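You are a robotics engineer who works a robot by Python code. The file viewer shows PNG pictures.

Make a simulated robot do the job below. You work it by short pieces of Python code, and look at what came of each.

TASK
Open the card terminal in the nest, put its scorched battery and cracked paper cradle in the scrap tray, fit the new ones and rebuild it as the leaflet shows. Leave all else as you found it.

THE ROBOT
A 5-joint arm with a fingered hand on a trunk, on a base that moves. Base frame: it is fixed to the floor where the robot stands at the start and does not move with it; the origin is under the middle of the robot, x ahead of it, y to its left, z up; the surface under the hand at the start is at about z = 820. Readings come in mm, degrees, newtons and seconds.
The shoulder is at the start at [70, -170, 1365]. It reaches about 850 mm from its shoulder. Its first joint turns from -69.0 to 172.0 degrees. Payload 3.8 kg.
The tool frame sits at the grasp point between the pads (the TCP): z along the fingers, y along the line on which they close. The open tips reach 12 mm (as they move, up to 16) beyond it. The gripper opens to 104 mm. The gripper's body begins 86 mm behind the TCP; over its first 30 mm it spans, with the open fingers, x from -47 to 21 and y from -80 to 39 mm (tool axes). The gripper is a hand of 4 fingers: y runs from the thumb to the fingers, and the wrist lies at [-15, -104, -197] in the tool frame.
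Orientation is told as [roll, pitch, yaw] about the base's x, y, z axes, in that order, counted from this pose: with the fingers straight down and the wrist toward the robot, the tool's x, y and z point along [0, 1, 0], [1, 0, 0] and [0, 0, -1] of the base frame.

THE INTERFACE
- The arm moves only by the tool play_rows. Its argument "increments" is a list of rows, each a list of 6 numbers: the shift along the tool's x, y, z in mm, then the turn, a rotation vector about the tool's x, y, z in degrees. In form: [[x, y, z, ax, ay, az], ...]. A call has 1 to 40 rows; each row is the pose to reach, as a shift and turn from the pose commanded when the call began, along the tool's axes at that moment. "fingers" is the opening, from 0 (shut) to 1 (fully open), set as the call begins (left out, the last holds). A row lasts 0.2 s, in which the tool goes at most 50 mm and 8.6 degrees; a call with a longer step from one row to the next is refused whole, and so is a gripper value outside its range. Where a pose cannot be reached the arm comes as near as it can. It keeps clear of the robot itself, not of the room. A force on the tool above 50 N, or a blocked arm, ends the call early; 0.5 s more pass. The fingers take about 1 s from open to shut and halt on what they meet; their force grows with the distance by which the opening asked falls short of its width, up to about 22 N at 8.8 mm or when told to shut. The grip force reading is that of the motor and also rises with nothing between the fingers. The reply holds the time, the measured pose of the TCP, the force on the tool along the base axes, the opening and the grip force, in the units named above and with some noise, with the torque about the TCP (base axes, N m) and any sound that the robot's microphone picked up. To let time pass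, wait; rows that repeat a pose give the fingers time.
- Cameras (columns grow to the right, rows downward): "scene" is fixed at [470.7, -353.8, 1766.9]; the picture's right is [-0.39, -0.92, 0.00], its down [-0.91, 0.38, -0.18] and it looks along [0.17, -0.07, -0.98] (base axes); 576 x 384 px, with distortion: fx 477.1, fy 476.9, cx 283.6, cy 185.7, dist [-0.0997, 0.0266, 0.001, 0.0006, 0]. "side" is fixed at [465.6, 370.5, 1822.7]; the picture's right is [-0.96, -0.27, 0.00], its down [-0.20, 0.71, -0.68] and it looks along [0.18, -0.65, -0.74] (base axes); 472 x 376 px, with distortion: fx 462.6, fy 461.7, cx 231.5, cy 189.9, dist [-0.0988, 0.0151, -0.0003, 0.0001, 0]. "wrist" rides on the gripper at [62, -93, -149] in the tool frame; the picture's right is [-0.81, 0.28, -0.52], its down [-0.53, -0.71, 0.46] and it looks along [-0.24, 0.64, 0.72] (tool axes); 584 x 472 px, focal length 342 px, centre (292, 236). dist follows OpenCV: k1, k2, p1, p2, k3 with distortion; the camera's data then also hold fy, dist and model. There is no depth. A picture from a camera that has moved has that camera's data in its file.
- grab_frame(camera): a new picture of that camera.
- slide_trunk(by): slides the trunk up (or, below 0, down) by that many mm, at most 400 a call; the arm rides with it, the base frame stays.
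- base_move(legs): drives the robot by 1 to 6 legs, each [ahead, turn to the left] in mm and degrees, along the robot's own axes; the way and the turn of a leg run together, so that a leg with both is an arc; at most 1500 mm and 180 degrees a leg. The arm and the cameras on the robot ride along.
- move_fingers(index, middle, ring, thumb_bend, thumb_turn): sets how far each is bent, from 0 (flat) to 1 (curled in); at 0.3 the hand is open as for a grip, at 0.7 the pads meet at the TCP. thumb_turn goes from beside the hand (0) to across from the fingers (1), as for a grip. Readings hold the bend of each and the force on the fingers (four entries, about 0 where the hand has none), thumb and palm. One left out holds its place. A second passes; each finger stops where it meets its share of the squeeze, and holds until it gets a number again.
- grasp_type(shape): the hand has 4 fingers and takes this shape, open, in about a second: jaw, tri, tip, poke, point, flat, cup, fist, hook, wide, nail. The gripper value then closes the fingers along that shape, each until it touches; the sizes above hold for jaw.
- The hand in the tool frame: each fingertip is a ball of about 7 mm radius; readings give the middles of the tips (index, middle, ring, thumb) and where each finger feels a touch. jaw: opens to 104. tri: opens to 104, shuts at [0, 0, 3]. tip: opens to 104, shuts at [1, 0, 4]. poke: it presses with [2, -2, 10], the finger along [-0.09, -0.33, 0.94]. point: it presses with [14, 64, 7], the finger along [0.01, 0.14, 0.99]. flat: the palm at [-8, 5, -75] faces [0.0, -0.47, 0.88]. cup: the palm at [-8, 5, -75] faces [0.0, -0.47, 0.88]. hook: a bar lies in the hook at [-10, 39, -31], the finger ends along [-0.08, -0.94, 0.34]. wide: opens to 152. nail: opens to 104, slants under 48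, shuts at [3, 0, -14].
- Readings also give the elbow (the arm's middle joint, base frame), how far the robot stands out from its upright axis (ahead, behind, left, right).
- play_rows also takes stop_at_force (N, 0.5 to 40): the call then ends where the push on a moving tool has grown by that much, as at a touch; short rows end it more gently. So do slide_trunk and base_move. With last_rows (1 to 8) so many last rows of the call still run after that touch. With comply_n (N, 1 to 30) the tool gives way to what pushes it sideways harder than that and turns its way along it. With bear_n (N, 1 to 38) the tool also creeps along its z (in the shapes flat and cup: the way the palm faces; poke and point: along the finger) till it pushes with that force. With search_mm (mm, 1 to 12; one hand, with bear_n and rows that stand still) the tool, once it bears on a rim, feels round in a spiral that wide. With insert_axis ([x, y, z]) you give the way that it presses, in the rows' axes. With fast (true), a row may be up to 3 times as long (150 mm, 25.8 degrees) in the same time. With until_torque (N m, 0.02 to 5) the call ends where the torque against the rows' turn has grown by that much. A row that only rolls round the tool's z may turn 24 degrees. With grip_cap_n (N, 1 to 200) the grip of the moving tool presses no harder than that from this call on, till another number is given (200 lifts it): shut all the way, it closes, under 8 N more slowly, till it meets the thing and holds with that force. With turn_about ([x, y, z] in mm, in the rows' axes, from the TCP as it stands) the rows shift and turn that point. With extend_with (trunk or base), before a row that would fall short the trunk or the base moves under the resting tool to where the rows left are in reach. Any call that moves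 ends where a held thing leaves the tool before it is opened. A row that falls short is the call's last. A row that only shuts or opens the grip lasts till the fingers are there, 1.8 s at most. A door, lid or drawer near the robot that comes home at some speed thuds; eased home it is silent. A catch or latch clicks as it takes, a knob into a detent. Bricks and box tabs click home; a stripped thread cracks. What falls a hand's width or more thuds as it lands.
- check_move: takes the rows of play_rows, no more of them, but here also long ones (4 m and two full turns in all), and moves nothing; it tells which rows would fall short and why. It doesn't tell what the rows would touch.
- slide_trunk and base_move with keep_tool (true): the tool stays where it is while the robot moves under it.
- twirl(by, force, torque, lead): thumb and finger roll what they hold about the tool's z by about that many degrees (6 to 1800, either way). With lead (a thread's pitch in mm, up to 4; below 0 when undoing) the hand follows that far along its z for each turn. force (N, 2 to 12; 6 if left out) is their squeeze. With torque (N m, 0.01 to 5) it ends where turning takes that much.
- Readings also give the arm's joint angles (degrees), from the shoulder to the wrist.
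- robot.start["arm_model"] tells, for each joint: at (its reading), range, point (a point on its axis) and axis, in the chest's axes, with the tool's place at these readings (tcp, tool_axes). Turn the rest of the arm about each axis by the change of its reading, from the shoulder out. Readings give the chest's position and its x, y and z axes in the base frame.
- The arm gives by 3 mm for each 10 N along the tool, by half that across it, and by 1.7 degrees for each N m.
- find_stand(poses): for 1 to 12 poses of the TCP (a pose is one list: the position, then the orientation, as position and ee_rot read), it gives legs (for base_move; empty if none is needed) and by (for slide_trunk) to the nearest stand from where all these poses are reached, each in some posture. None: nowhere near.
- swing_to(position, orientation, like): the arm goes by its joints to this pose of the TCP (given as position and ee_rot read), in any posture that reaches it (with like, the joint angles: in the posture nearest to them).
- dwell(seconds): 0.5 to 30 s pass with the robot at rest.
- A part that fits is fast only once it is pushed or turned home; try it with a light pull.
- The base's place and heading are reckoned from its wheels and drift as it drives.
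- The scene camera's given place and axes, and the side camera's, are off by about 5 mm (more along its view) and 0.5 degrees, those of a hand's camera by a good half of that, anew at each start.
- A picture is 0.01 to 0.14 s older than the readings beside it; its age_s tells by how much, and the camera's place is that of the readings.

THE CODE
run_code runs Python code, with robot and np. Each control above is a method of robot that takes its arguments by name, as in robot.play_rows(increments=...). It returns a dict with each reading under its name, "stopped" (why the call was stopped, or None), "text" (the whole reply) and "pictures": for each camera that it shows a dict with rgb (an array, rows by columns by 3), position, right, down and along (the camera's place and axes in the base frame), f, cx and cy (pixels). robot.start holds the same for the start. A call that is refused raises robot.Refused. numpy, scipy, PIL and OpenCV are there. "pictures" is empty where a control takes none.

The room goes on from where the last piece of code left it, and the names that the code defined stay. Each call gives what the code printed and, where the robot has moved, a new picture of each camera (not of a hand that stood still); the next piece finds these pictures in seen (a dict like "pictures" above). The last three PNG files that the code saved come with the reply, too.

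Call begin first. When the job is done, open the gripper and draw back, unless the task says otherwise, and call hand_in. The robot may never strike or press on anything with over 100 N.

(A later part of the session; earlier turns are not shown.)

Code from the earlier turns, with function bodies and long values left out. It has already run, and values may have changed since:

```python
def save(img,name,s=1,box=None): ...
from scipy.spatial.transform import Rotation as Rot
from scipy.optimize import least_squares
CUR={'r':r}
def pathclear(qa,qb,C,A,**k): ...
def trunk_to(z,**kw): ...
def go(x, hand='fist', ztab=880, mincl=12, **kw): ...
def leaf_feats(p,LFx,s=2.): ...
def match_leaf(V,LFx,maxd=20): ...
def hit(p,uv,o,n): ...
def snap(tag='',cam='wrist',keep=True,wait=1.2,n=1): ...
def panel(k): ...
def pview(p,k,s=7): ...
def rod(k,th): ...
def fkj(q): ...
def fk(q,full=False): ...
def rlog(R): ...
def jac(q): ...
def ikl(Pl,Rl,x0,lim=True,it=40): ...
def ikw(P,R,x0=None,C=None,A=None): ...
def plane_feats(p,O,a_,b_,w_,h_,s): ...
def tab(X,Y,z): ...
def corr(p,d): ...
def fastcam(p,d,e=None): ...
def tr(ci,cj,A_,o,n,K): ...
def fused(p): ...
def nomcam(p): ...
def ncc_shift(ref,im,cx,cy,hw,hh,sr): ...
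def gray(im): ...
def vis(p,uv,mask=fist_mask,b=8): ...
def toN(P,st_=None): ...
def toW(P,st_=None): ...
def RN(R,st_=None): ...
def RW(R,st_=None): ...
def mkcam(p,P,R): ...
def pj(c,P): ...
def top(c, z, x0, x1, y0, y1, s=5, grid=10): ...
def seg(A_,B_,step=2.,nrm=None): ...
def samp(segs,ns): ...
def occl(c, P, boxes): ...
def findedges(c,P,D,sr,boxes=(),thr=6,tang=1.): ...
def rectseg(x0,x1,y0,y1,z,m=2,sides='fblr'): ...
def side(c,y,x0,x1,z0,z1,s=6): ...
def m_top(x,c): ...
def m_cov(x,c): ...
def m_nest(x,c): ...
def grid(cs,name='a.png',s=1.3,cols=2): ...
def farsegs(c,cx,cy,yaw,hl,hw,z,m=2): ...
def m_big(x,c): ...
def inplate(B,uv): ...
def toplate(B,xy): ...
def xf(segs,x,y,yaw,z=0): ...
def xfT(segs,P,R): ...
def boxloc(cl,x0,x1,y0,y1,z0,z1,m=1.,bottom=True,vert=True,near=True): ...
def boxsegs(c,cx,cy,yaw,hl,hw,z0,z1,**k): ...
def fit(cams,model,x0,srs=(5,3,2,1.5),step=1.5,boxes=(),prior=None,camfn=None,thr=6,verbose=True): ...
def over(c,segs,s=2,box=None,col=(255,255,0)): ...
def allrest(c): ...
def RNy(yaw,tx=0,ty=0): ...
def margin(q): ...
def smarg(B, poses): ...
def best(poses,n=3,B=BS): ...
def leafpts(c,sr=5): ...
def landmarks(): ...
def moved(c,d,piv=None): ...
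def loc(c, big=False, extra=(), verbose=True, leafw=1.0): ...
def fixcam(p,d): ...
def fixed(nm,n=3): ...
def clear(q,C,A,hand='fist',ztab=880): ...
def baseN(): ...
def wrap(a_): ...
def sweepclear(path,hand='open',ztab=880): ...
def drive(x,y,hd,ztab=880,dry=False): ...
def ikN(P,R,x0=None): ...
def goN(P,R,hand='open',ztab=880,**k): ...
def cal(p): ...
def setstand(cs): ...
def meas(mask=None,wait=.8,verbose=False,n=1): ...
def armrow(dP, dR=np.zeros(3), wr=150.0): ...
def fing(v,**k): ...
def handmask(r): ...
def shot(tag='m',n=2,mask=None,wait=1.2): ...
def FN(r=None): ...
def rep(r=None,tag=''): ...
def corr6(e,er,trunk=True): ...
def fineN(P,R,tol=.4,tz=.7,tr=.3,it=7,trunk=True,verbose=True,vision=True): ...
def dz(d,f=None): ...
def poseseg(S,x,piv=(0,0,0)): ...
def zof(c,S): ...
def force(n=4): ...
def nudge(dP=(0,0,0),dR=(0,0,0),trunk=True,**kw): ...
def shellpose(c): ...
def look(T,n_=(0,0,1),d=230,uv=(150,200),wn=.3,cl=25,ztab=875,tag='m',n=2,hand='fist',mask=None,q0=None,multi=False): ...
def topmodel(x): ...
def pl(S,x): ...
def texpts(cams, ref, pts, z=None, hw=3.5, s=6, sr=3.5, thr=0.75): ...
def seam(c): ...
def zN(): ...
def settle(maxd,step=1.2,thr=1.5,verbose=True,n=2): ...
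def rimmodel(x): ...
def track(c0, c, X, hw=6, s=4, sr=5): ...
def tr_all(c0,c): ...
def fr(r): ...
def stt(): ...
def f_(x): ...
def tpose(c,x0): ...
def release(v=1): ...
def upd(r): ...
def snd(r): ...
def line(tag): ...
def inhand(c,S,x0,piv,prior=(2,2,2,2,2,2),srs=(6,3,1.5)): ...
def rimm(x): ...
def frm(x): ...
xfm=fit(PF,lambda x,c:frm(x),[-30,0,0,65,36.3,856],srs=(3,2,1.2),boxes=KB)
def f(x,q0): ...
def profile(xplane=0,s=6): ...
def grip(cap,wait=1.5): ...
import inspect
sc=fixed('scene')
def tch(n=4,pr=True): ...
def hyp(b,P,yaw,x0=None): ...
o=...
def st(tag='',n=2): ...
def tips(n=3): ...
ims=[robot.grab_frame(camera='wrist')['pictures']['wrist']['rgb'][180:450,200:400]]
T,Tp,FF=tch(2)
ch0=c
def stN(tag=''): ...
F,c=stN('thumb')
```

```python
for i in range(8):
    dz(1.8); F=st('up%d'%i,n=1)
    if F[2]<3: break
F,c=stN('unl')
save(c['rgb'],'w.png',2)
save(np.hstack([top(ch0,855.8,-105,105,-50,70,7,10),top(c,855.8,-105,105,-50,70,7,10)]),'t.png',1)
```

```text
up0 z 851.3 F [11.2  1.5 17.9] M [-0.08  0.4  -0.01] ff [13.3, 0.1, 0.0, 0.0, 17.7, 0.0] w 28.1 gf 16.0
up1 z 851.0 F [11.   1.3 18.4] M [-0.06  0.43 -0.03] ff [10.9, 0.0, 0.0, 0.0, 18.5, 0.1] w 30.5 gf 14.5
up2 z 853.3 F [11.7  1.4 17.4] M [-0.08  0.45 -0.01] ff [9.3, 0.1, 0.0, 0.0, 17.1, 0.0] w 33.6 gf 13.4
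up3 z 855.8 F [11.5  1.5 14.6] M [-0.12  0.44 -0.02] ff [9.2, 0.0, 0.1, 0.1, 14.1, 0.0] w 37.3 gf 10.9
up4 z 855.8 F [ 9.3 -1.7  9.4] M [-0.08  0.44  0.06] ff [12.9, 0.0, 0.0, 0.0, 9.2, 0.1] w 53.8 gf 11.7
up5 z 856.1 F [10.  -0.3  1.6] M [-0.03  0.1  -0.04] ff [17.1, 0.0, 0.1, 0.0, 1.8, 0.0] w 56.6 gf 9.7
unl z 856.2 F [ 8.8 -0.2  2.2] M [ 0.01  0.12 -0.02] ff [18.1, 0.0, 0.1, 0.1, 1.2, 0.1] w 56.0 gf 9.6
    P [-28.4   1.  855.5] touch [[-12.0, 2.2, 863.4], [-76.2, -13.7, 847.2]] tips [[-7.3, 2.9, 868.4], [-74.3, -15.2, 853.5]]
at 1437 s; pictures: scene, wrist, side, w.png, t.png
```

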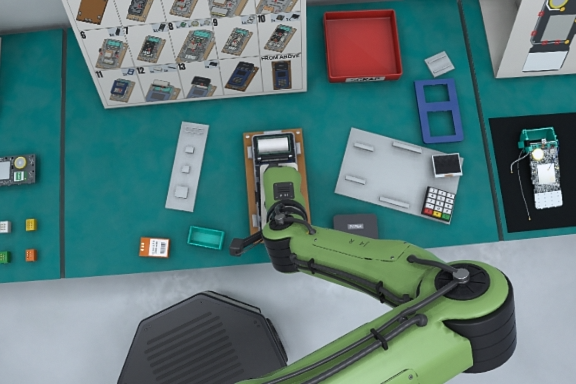

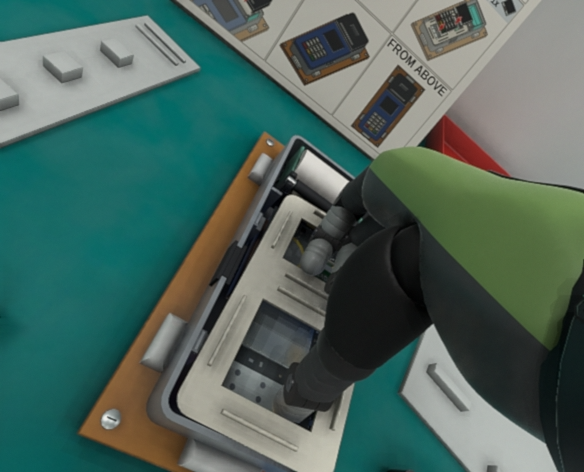

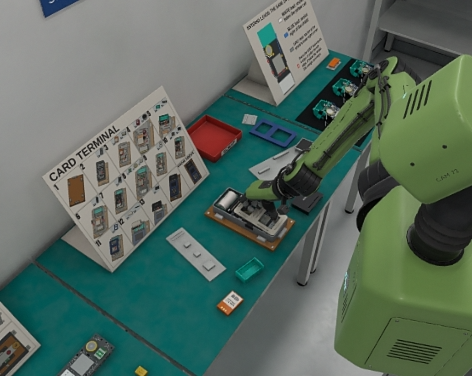

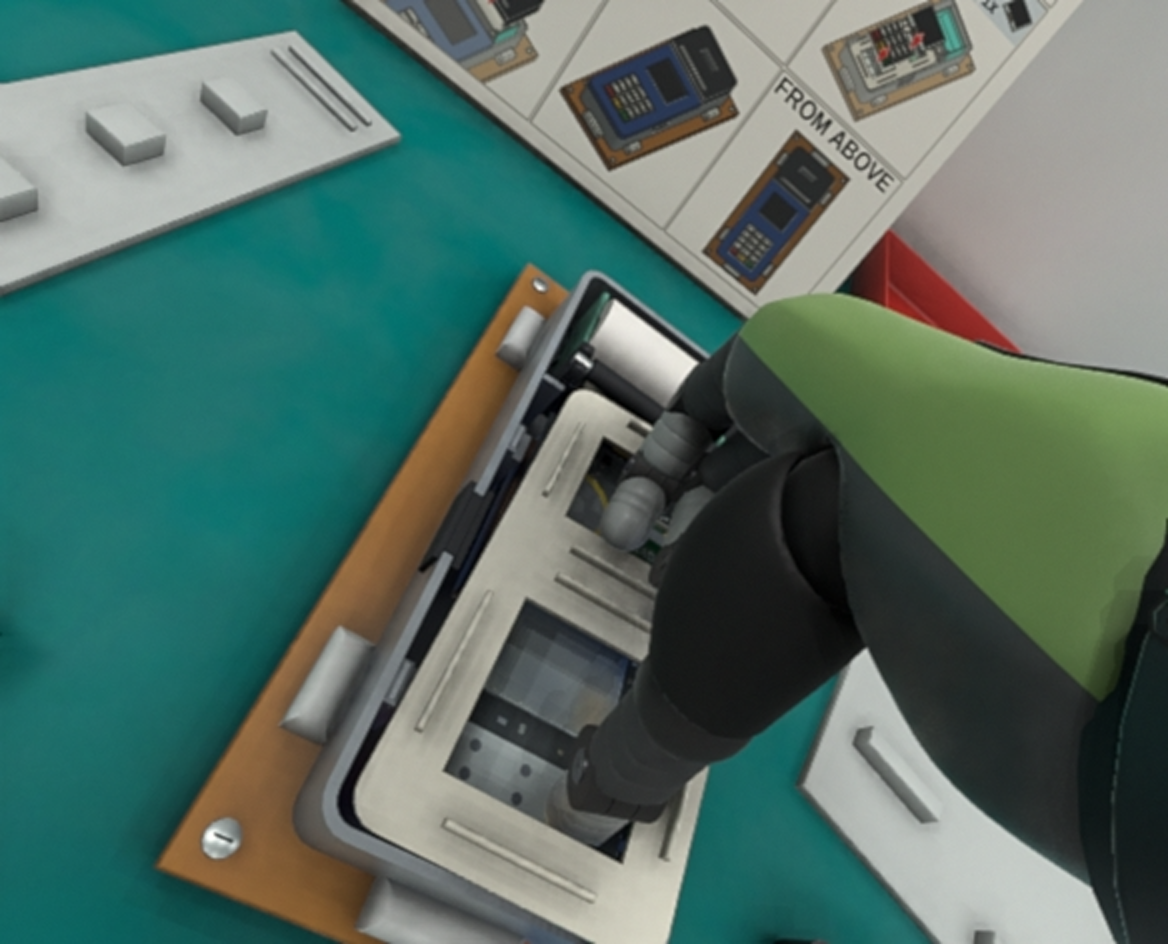

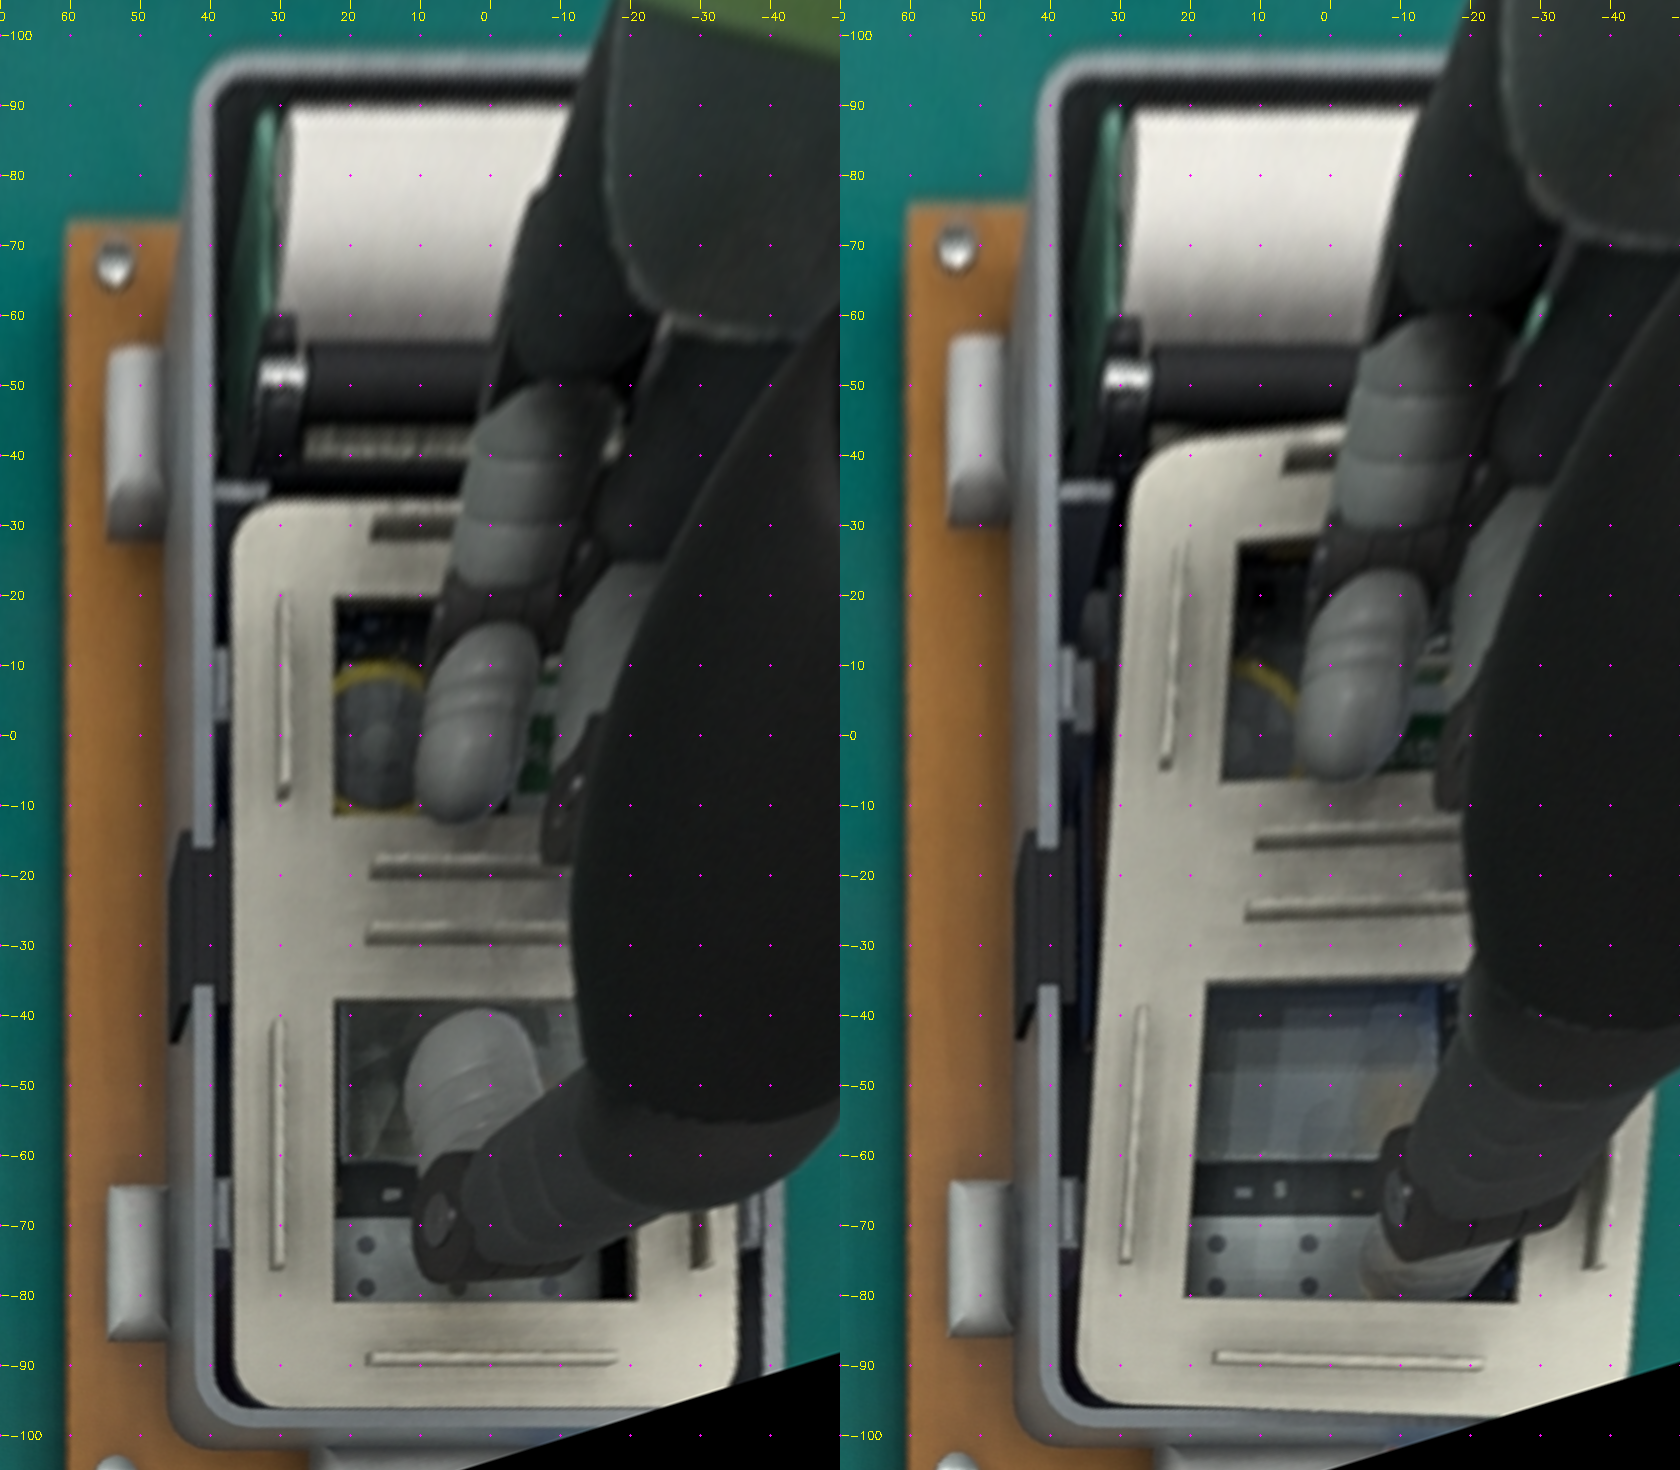

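```python
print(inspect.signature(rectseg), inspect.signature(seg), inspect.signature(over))
S=frm(xfm); print(len(S), S[0])
print(poseseg(S[:1],np.array([1.,2,3,0,0,0])), poseseg(S[:1],np.array([0,0,0,0,0,10.]),(0,0,855)))
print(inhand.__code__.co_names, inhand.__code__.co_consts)
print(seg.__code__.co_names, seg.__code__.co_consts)
cL=c
```

```text
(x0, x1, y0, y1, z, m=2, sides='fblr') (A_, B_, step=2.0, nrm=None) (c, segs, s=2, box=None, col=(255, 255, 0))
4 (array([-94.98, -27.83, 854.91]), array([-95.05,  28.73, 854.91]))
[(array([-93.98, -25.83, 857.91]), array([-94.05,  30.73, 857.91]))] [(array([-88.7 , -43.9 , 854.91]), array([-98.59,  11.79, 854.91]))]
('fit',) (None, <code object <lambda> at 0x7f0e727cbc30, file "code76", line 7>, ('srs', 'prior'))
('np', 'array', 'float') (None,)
at 1437 s; pictures: none, as the robot has not moved
```

```python
# frame model in its seat (centre x=-30.3,y=0)
def frame_segs(z=854.9):
    S=[]
    S+=rectseg(-95.5,34.8,-36.3,36.3,z,m=9)
    S+=rectseg(-80.3,-36.8,-21.7,21.7,z,m=2)
    S+=rectseg(-10.5,21.2,-21.7,21.7,z,m=2)
    return S
S_FR=frame_segs(); PIV_FR=(-30.3,0,854.9)
def pnp(c,X,uv,piv,x0=np.zeros(6)):
    X=np.array(X,float); piv=np.array(piv,float)
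    def T(x): return (Rot.from_rotvec(np.radians(x[3:])).as_matrix()@(X-piv).T).T+piv+x[:3]
    f=lambda x:(np.array([pj(c,p) for p in T(x)]).reshape(-1,2)-np.array(uv)).ravel()
    r=least_squares(f,x0); return r.x,np.abs(r.fun).max()
X=[(-80.3,21.7,854.9),(-36.8,21.7,854.9),(-80.3,-21.7,854.9),(-10.5,21.7,854.9),(21.2,21.7,854.9)]
uv=np.array([(445,770),(526,599),(622,862),(566,515),(607,438)])/2-0.25
x,e=pnp(cL,X,uv,PIV_FR); print(np.round(x,1),e)
o=fit([cL],lambda x:poseseg(S_FR,x,PIV_FR),x,srs=(3,2,1.5),prior=(5,5,5,5,5,5)); print(o)
xx=o[0] if isinstance(o,tuple) else o
for p in [(-95.5,28,854.9),(-95.5,-28,854.9),(34.8,28,854.9),(34.8,-28,854.9),(-36.8,0,854.9),(-10.5,0,854.9)]:
    print(p,np.round(poseseg([(np.array(p,float),np.array(p,float))],xx,PIV_FR)[0][0],1))
save(over(cL,poseseg(S_FR,xx,PIV_FR),2),'w.png',1)
```

```text
[ -1.1  -3.8   7.4 -10.7  -4.2  -3.4] 1.2156458426910035
Traceback (most recent call last):
  File "code138", line 17, in <module>
    o=fit([cL],lambda x:poseseg(S_FR,x,PIV_FR),x,srs=(3,2,1.5),prior=(5,5,5,5,5,5)); print(o)
  File "code28", line 22, in fit
    cc=camfn(x,k,c);S=model(x,cc);ns=[max(1,int(np.linalg.norm(np.array(s_[1])-s_[0])/step)) for s_ in S]
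                      ~~~~~^^^^^^
TypeError: <lambda>() takes 1 positional argument but 2 were given
at 1437 s; pictures: none, as the robot has not moved
```

```python
xx=inhand(cL,S_FR,x,PIV_FR,prior=(5,5,5,5,5,5),srs=(3,2,1.5)); print(xx)
if isinstance(xx,tuple): xx=xx[0]
def ppt(p,x,piv): return poseseg([(np.array(p,float),np.array(p,float))],x,piv)[0][0]
for p in [(-95.5,28,854.9),(-95.5,-28,854.9),(34.8,28,854.9),(34.8,-28,854.9),(-36.8,0,854.9),(-10.5,0,854.9)]:
    print(p,np.round(ppt(p,xx,PIV_FR),1))
im=over(cL,poseseg(S_FR,xx,PIV_FR),2)
save(im,'w.png',1)
```

```text
fit [-1.75 -2.91  8.13 -8.84 -3.47 -3.16] n 208 mad 0.11 inl 1.00 sd [0.08 0.06 0.17 0.46 0.23 0.06]
[-1.75 -2.91  8.13 -8.84 -3.47 -3.16]
(-95.5, 28, 854.9) [-95.4  28.  854.6]
(-95.5, -28, 854.9) [-98.7 -27.3 863.1]
(34.8, 28, 854.9) [ 34.5  21.4 863. ]
(34.8, -28, 854.9) [ 31.2 -33.8 871.5]
(-36.8, 0, 854.9) [-38.5  -2.6 862.6]
(-10.5, 0, 854.9) [-12.3  -3.9 864.3]
at 1437 s; pictures: w.png
```

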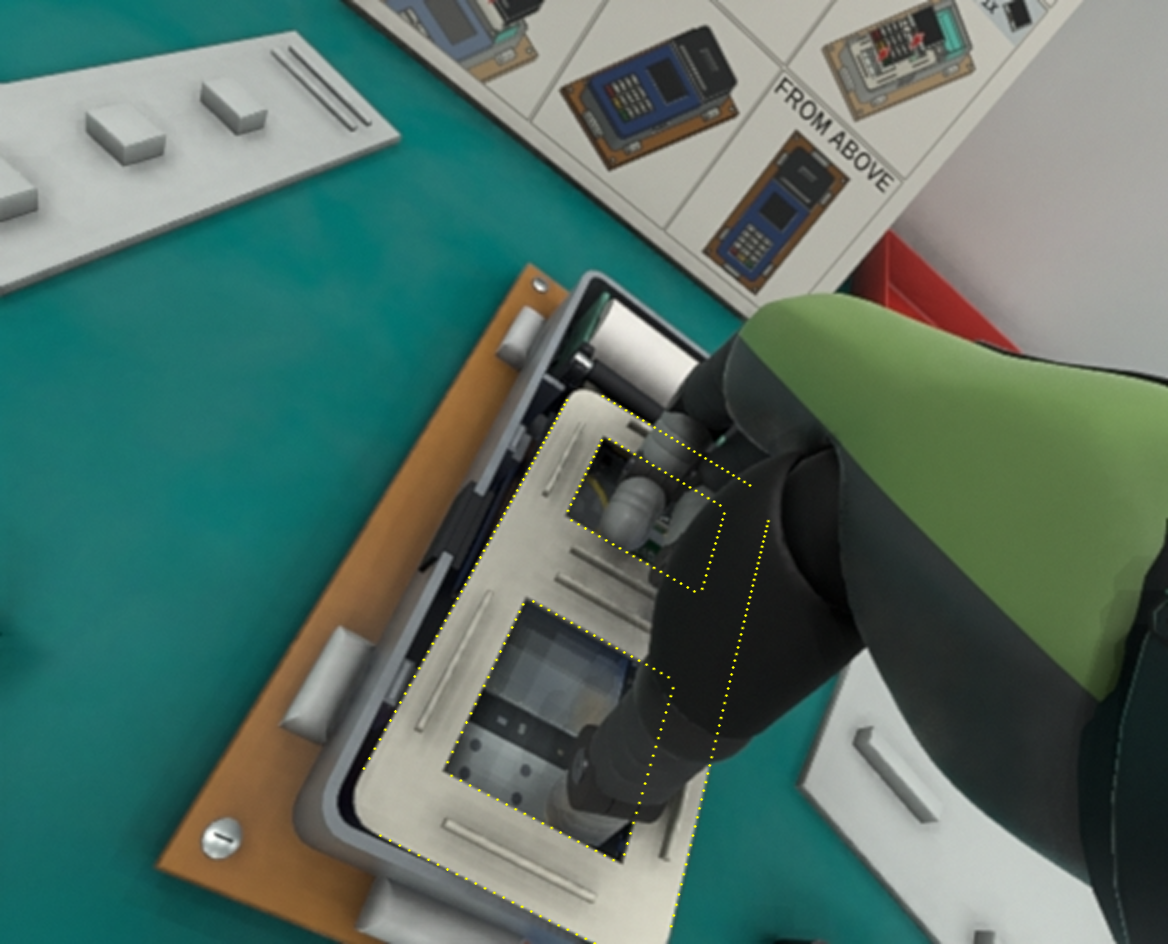

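```python
for i in range(5):
    nudge(dP=(0.9,0,0),trunk=False); F=st('ease%d'%i,n=1)
    if F[0]<4.5: break
F,c=stN('eased')
xx=inhand(c,S_FR,xx,PIV_FR,prior=(5,5,5,5,5,5),srs=(6,3,1.5))
save(over(c,poseseg(S_FR,xx,PIV_FR),2),'w.png',1)
```

```text
ease0 z 856.4 F [ 6.6 -0.3  1.9] M [-0.03  0.15  0.  ] ff [18.4, 0.0, 0.0, 0.1, 1.8, 0.0] w 55.4 gf 9.9
ease1 z 853.3 F [4.2 1.3 0.6] M [-0.01  0.01  0.09] ff [0.1, 0.1, 0.0, 0.0, 4.4, 0.0] w 64.6 gf 1.9
eased z 855.1 F [ 5.9  0.5 -1.5] M [ 0.01 -0.09  0.05] ff [0.1, 0.0, 0.0, 0.0, 6.2, 0.0] w 66.3 gf 3.5
    P [-28.4   2.7 854.3] touch [[-99.3, -15.8, 853.1]] tips [[-13.0, 5.6, 869.3], [-89.7, -17.8, 858.5]]
fit [-1.96 -1.57  9.09 -3.03  0.95 -0.46] n 111 mad 0.25 inl 0.69 sd [0.24 0.24 0.87 1.25 0.54 0.16]
at 1442 s; pictures: scene, wrist, side, w.png
```

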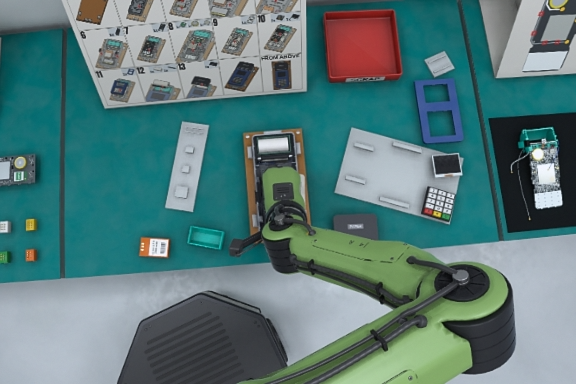

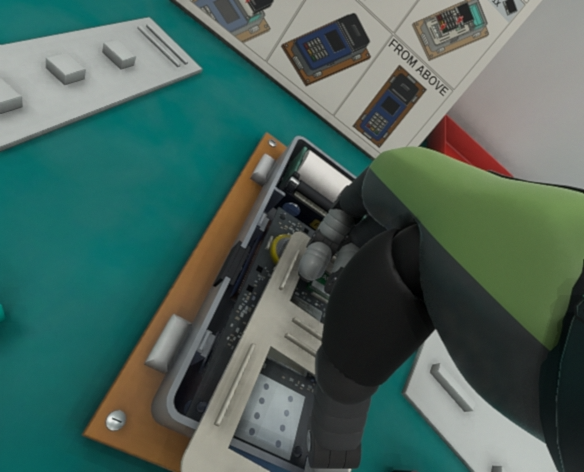

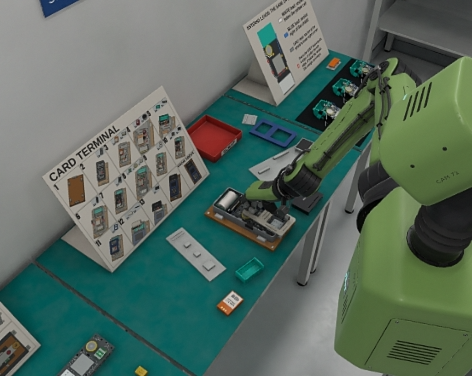

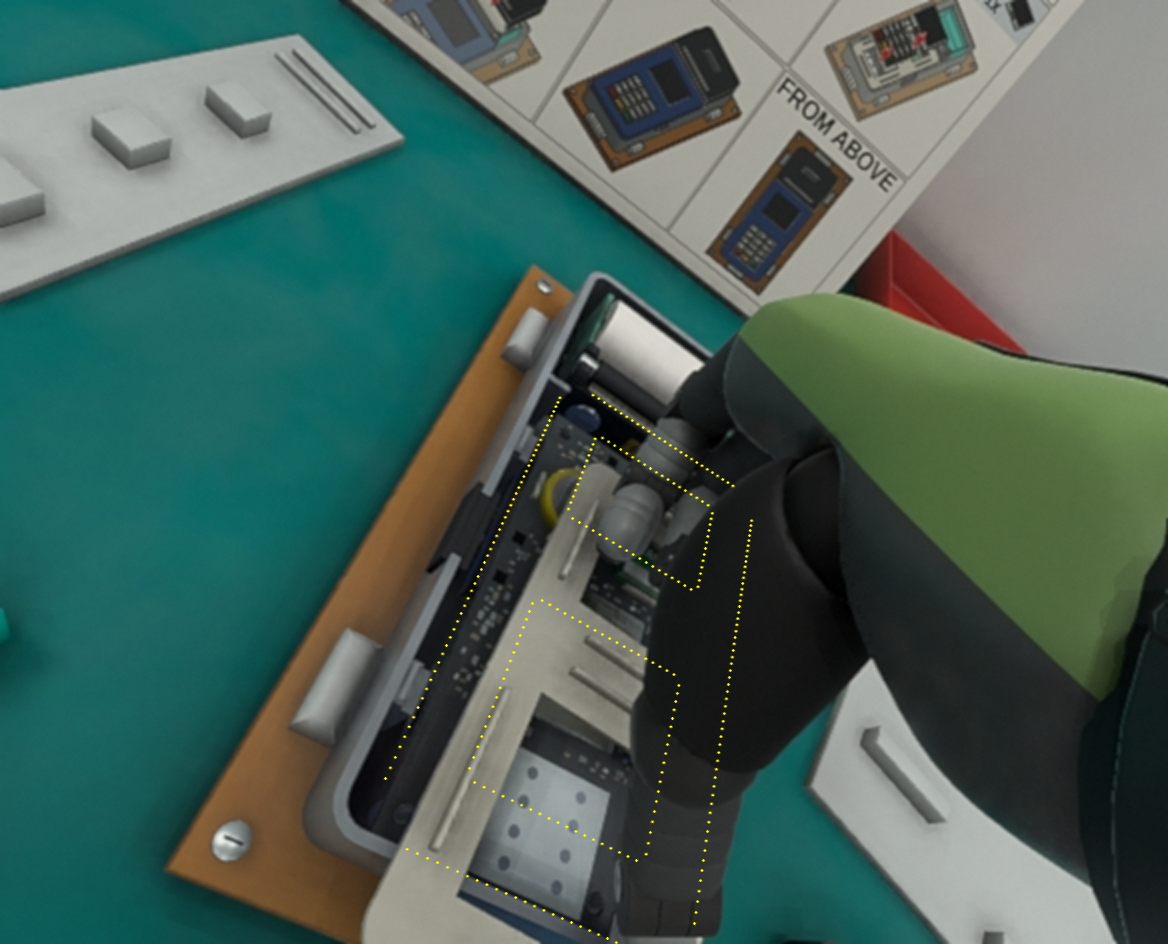

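```python
cM=c
X=[(-80.3,21.7,854.9),(-36.8,21.7,854.9),(-10.5,21.7,854.9),(-41,30.5,857),(-75.5,30.5,857),(-8,29.5,857),(-18.3,17,857),(-27.6,17.3,857)]
uv=np.array([(459,893),(541,694),(582,600),(506,690),(436,848),(563,577),(588,638),(574,670)])/2-0.25
x,e=pnp(cM,X,uv,PIV_FR); print(np.round(x,1),e)
xx=inhand(cM,S_FR,x,PIV_FR,prior=(5,5,5,5,5,5),srs=(3,2,1.5))
for p in [(-95.5,28,854.9),(-95.5,-28,854.9),(34.8,28,854.9),(34.8,-28,854.9),(-36.8,0,854.9),(-10.5,0,854.9),(-80.3,0,854.9),(-80.3,-21.7,854.9)]:
    print(p,np.round(ppt(p,xx,PIV_FR),1))
save(over(cM,poseseg(S_FR,xx,PIV_FR),2),'w.png',1)
print(CUR['r']['text'])
sc=fixed('scene'); sd=fixed('side')
save(np.hstack([top(sc,856,-150,110,-110,80,4,20),top(sd,856,-150,110,-110,80,4,20)]),'t.png',1)
```

```text
[-19.4 -15.8  -0.7  -1.4  -4.6  -2.9] 1.3030267859333549
fit [-21.47 -13.56   3.21  -0.31  -0.59  -4.24] n 136 mad 0.10 inl 0.95 sd [0.21 0.24 0.36 1.12 0.73 0.25]
(-95.5, 28, 854.9) [-114.7   19.2  857.3]
(-95.5, -28, 854.9) [-118.9  -36.7  857.6]
(34.8, 28, 854.9) [ 15.2   9.6 858.7]
(34.8, -28, 854.9) [ 11.1 -46.3 858.9]
(-36.8, 0, 854.9) [-58.3 -13.1 858. ]
(-10.5, 0, 854.9) [-32.  -15.  858.3]
(-80.3, 0, 854.9) [-101.6   -9.9  857.6]
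(-80.3, -21.7, 854.9) [-103.2  -31.5  857.7]
time: 1441.7
position: [612.9, -400.8, 853.7]
ee_rot: [-0.7, 0.3, -18.6]
contact_force: [-0.2, 0.3, -0.2]
mean force: [6.43, -0.47, -0.76]
moment: [0.01, -0.01, -0.01]
width: 73.2
finger_force: 0.0
shape: fingers
bend: [0.73, 0.93, 0.95, 0.03, 1.0]
finger forces: [0.0, 0.1, 0.1, 0.0, 0.0, 0.1]
fingertips: [[2.9, 15.3, -15.1], [-9.3, -3.6, -47.2], [-25.2, -7.4, -55.4], [-30.3, -66.3, -8.7]]
joint angles: [-54.3, 85.6, 0.0, 121.8, 0.0, -45.0, 102.7]
elbow: [356.4, -512.4, 1256.9]
trunk travel left (down, up): [-749.0, 191.0]
robot x, y, heading: [265.6, -9.1, 2.8]
stands out: [385.0, 272.0, 309.0, 577.0]
chest position: [265.6, -8.9, 1294.8]
chest axes: [[0.9986, 0.0538, -0.0009], [-0.0538, 0.9986, 0.0004], [0.0009, -0.0004, 1.0]]
Traceback (most recent call last):
  File "code141", line 10, in <module>
    sc=fixed('scene'); sd=fixed('side')
  File "code31", line 63, in fixed
    b=dict(st['pictures'][nm]);b['rgb']=p['rgb'];return fixcam(b,FIX[nm])
           ~~^^^^^^^^^^^^
TypeError: 'function' object is not subscriptable
at 1442 s; pictures: w.png
```

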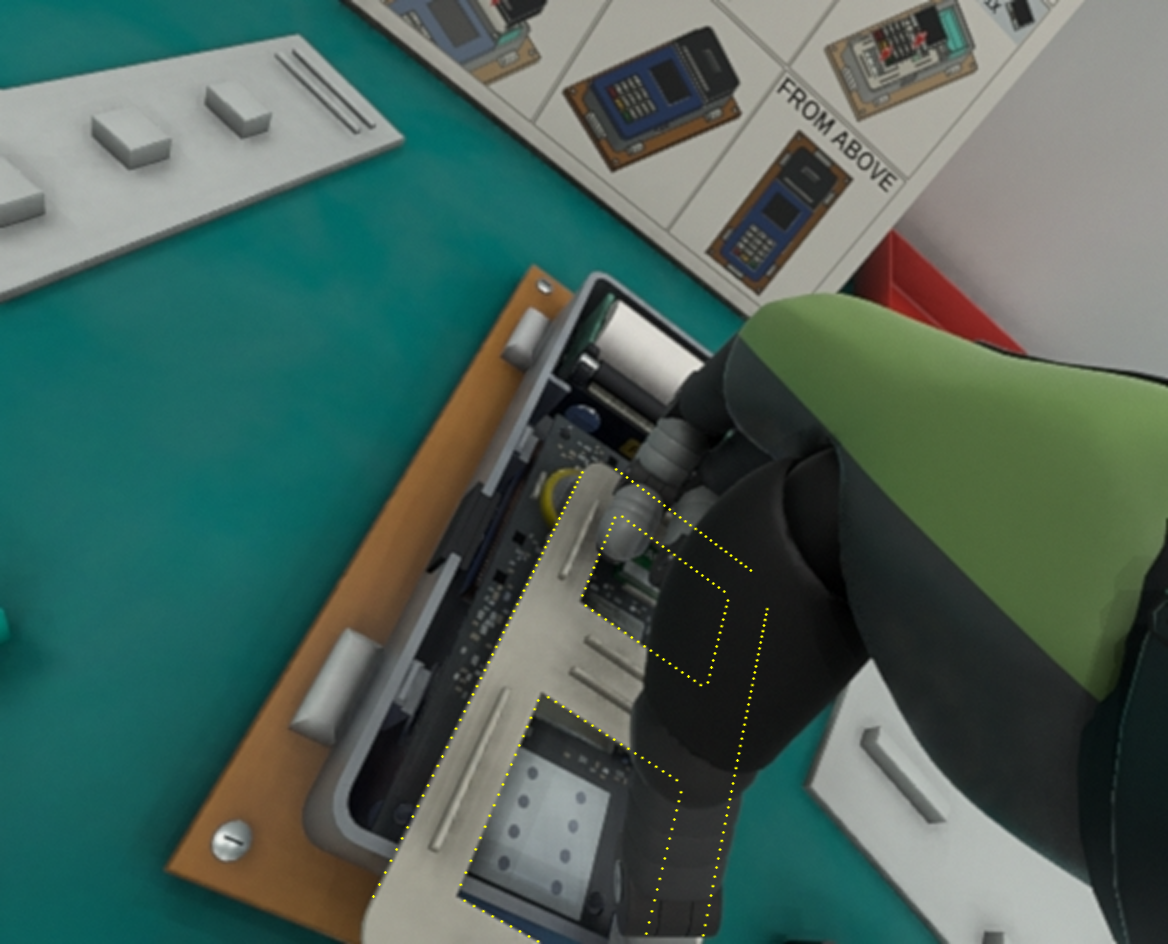

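```python
sF=st; st=robot.start
def stN(tag=''):
    F=sF(tag); T,Tp,FF=tch(1,pr=False); c=meas()
    print('    P',np.round(c['P'],1),'touch',[np.round(c['P']+c['R']@t,1).tolist() for t in T if not np.isnan(t[0])],'tips',[np.round(c['P']+c['R']@t,1).tolist() for t in Tp[[0,3]]])
    return F,c
F,c=stN('now'); print(CUR['r']['bend'])
xx=inhand(c,S_FR,xx,PIV_FR,prior=(5,5,5,5,5,5),srs=(4,2,1.5))
save(over(c,poseseg(S_FR,xx,PIV_FR),2),'w.png',1)
sc=fixed('scene'); sd=fixed('side')
save(np.hstack([top(sc,856,-150,110,-110,80,4,20),top(sd,856,-150,110,-110,80,4,20)]),'t.png',1)
```

```text
now z 854.9 F [-0.2  0.   0.2] M [-0.01  0.    0.  ] ff [0.0, 0.0, 0.1, 0.0, 0.1, 0.0] w 79.7 gf 0.1
    P [-28.4   2.7 854.6] touch [] tips [[-13.0, 5.6, 869.6], [-100.3, -30.2, 869.5]]
[0.73, 0.93, 0.95, 0.0, 1.0]
fit [-21.61 -13.49   3.37  -0.15  -0.18  -4.37] n 140 mad 0.11 inl 0.94 sd [0.18 0.17 0.32 0.48 0.61 0.21]
at 1444 s; pictures: scene, wrist, side, w.png, t.png
```

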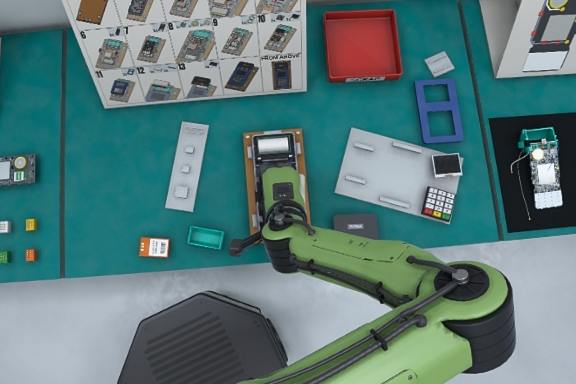

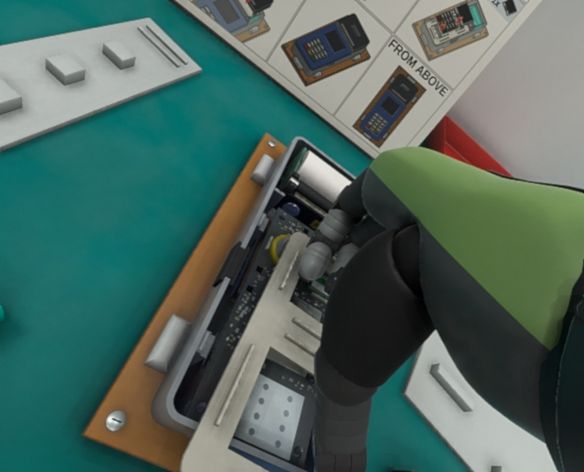

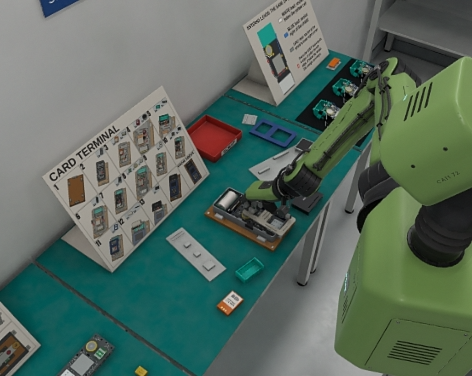

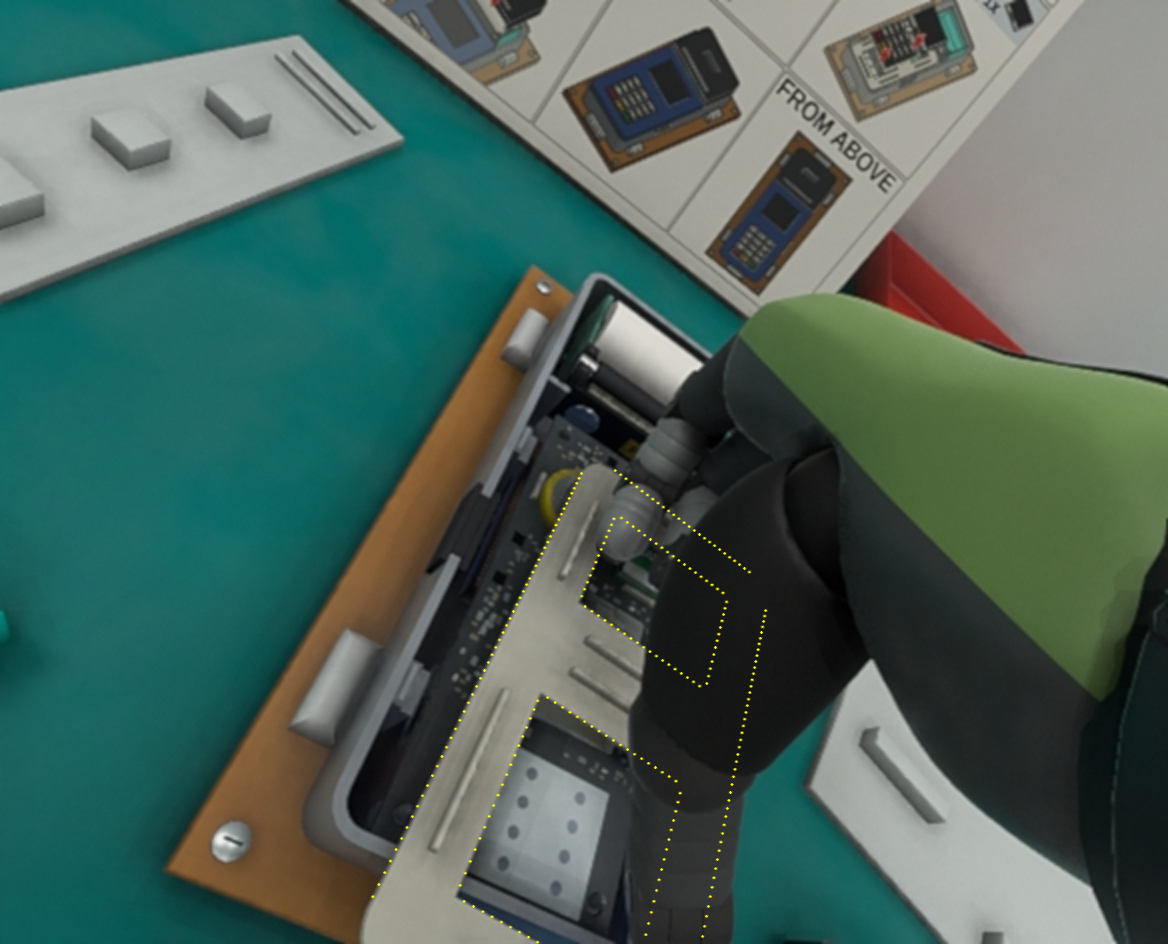

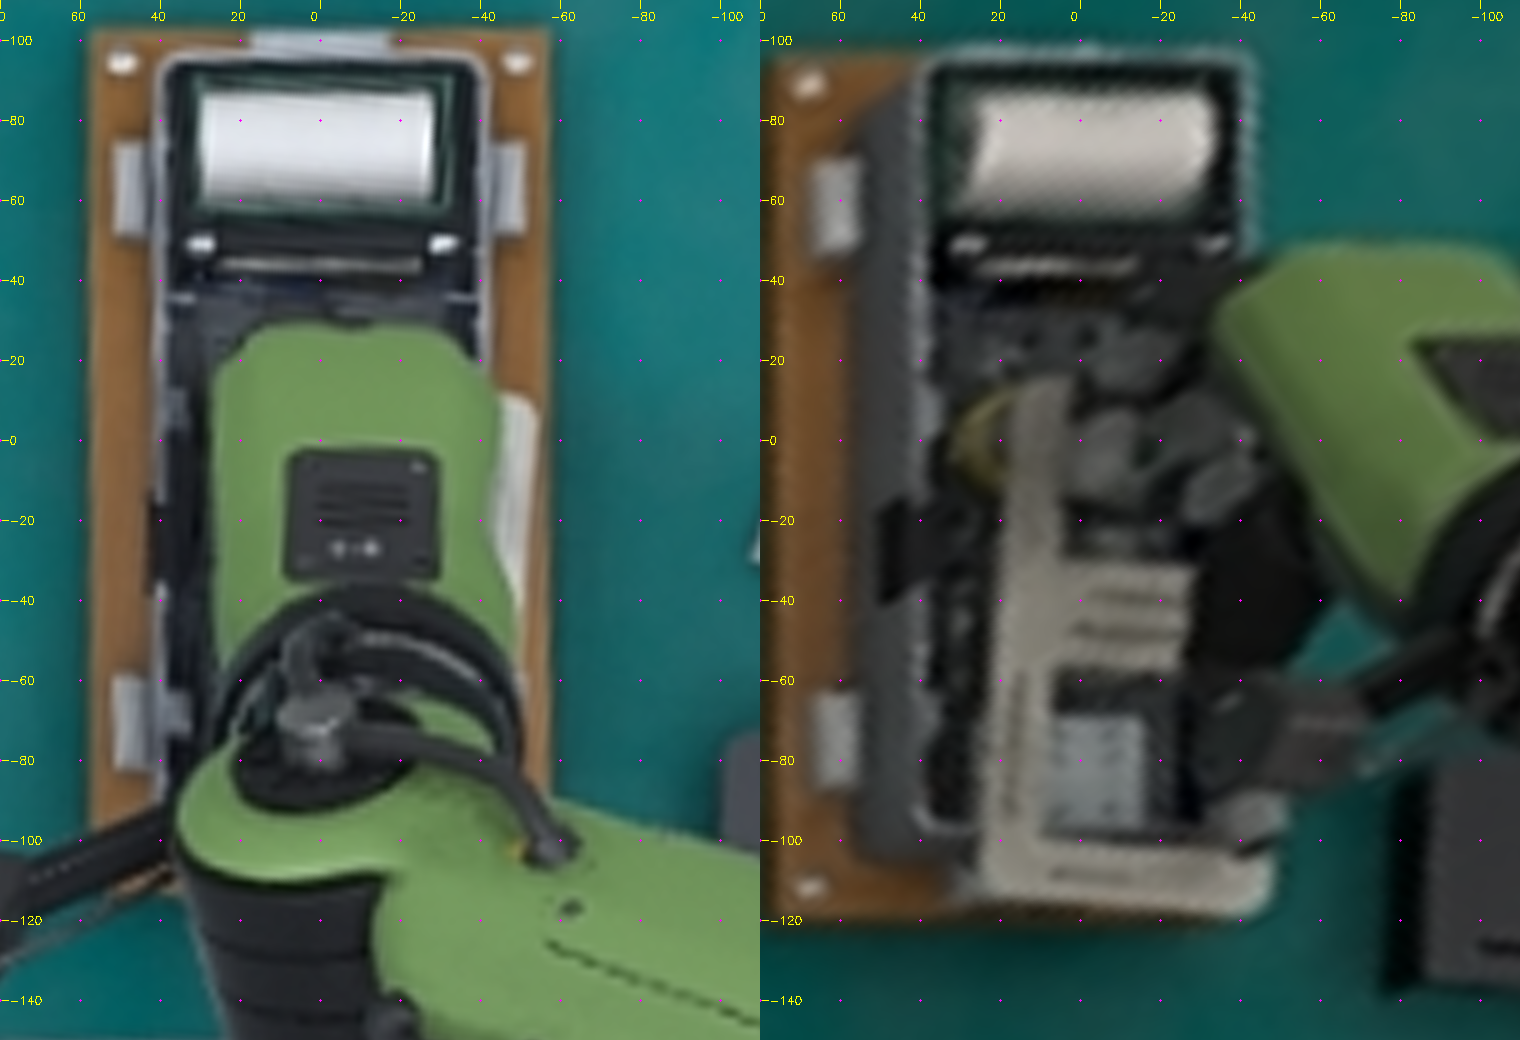

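```python
dz(45)
upd(robot.grasp_type(shape='nail')); fing(0.31); tips(1)
c=meas(); xx=inhand(c,S_FR,xx,PIV_FR,prior=(5,5,5,5,5,5),srs=(4,2,1.5))
Pb=ppt((-23.65-0.8,0.5,854.9),xx,PIV_FR); yb=xx[5]; print(Pb,yb)
print(ikN(Pb+[0,0,-10],RNy(yb)))
goN(np.array([Pb[0],Pb[1],885.]),RNy(yb),ztab=862)
c=meas(); xx=inhand(c,S_FR,xx,PIV_FR,prior=(5,5,5,5,5,5),srs=(4,2,1.5))
Pb=ppt((-23.65-0.8,0.5,854.9),xx,PIV_FR); yb=xx[5]; print(Pb,yb)
save(over(c,poseseg(S_FR,xx,PIV_FR),2),'w.png',1)
```

```text
bend [0.69, 0.93, 0.95, 0.5, 1.0] idx [  2.2  23.  -12.4] mid [ -9.3  -3.6 -47.2] ring [-25.2  -7.4 -55.4] thb [  2.7 -23.  -14.8]
fit [-21.67 -13.64   3.3    0.13   0.24  -4.42] n 236 mad 0.07 inl 0.99 sd [0.1  0.12 0.3  0.3  0.22 0.09]
[-46.1  -13.59 858.18] -4.417909413656872
[ -51.03   72.86  118.81  -44.49   93.02 1314.72]
fit [-22.18 -13.4    3.77   0.57   0.33  -4.43] n 272 mad 0.12 inl 1.00 sd [0.08 0.07 0.19 0.28 0.17 0.07]
[-46.61 -13.36 858.64] -4.43247914715049
at 1452 s; pictures: scene, wrist, side, w.png
```

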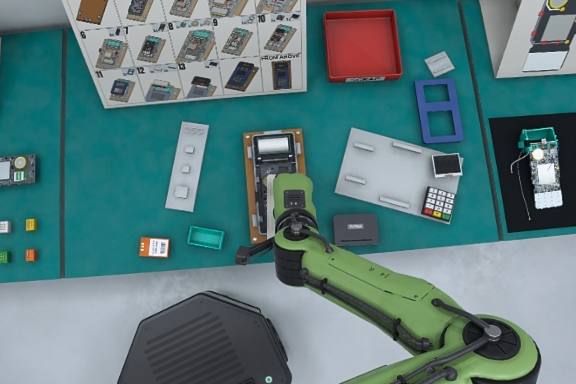

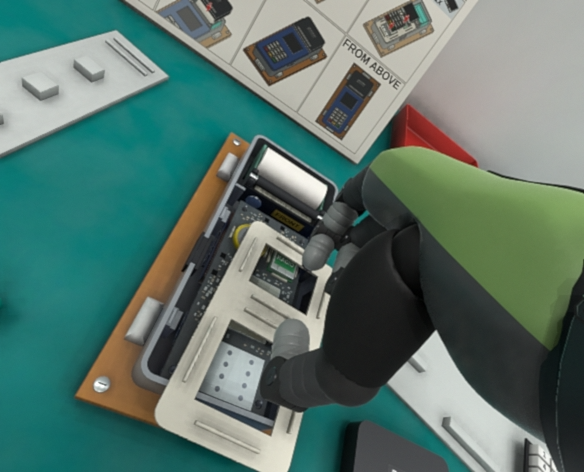

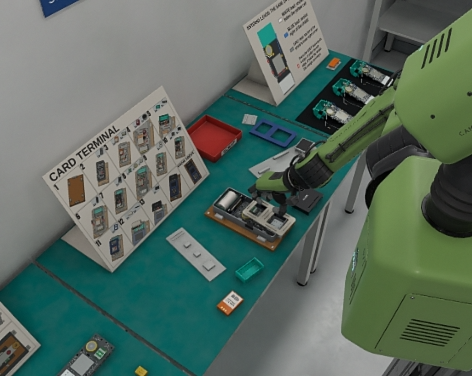

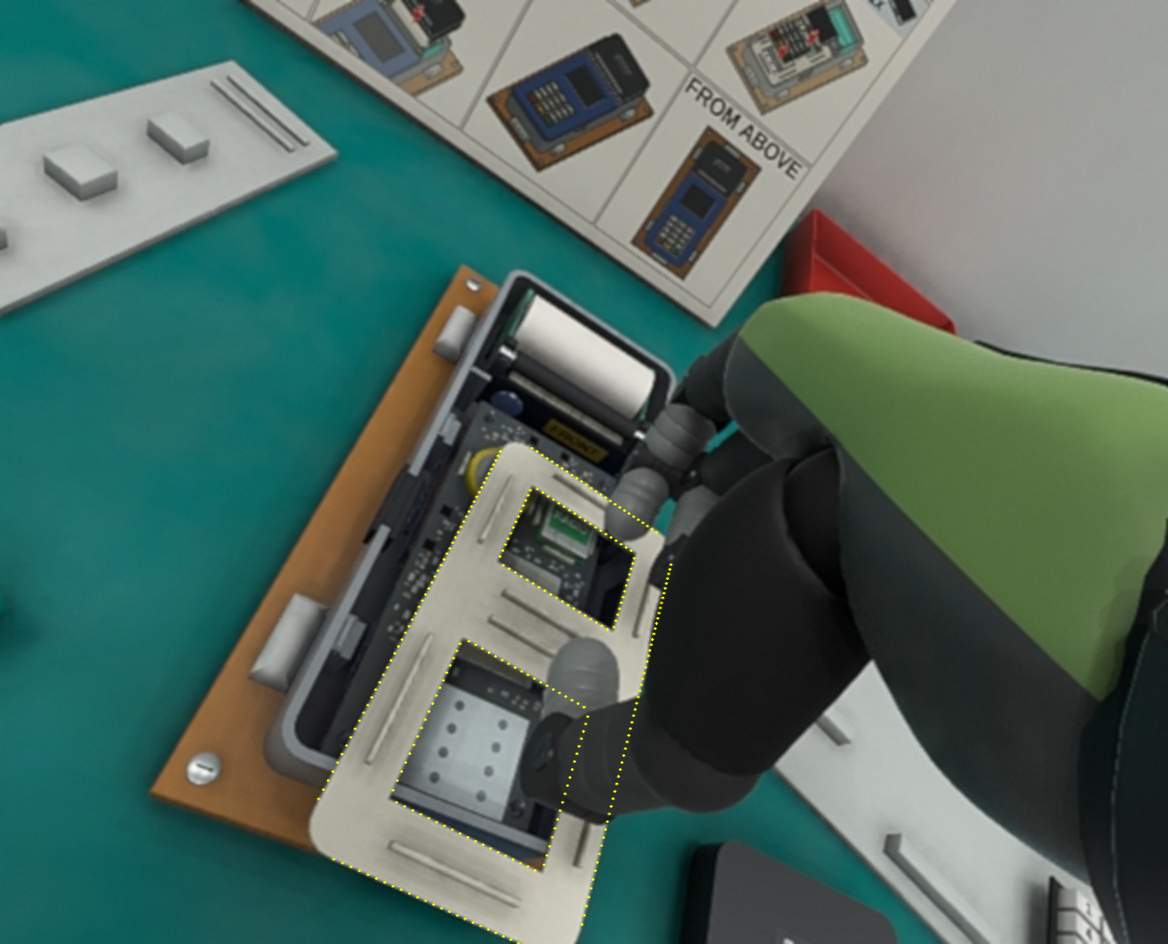

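```python
Pg=np.array([-46.0,-14.7,858.3]); yb=-4.4
dz(-27)
c=fineN(Pg+[0,0,-2],RNy(yb),tol=0.5,tz=1.5,tr=0.4,it=4)
out=settle(c['P'][2]-847.6,step=1.5,thr=1.3)
c=meas(); print(c['P'])
grip(6)
F,cg=stN('grip')
xx=inhand(cg,S_FR,xx,PIV_FR,prior=(5,5,5,5,5,5),srs=(4,2,1.5))
dz(3); F,c=stN('up3')
xx=inhand(c,S_FR,xx+[0,0,2,0,0,0],PIV_FR,prior=(5,5,5,5,5,5),srs=(5,2,1.5))
save(over(c,poseseg(S_FR,xx,PIV_FR),2),'w.png',1)
```

```text
fine 1 err [ 0.41 -0.47 -0.19] [ 0.08 -0.02 -0.2 ]
settle 854.4:-0.1 852.5:-0.1 851.8:-0.5 851.5:0.5 849.2:0.3 849.1:0.5 F [ 0.32 -0.    0.5   0.    0.    0.  ]
[-45.89 -15.08 847.61]
grip w 19.9 5.4 [8.1, 0.0, 0.0, 0.0, 7.6, 0.0] tips [[2.7, 17.1, -12.7], [-9.1, -2.2, -55.8], [-25.0, -5.9, -61.7], [2.6, -18.9, -15.2]] touch [[2.9, 11.5, -8.9], None, None, [3.2, -14.1, -9.4]] F [0.01 0.63 3.9 ]
grip z 848.1 F [0.1 0.3 3.4] M [0.06 0.01 0.02] ff [8.8, 0.0, 0.0, 0.0, 7.9, 0.0] w 19.9 gf 5.5
    P [-45.7 -14.5 848.5] touch [[-33.3, -13.7, 857.4], [-59.5, -9.9, 857.3]] tips [[-28.5, -13.2, 861.2], [-64.4, -10.4, 863.7]]
fit [-23.32 -12.96   3.69   0.61   0.38  -4.3 ] n 228 mad 0.17 inl 0.98 sd [0.12 0.1  0.22 0.35 0.21 0.08]
up3 z 849.7 F [-0.1 -1.1 -0.2] M [ 0.01 -0.01  0.  ] ff [9.6, 0.0, 0.0, 0.0, 9.0, 0.1] w 19.5 gf 5.6
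    P [-45.5 -15.2 850.3] touch [[-33.5, -15.0, 859.2], [-59.1, -10.1, 859.1]] tips [[-28.2, -13.9, 863.0], [-64.1, -11.1, 865.6]]
fit [-23.12 -13.67   5.31   0.21   0.55  -4.35] n 228 mad 0.16 inl 0.96 sd [0.11 0.09 0.2  0.32 0.19 0.07]
at 1470 s; pictures: scene, wrist, side, w.png
```

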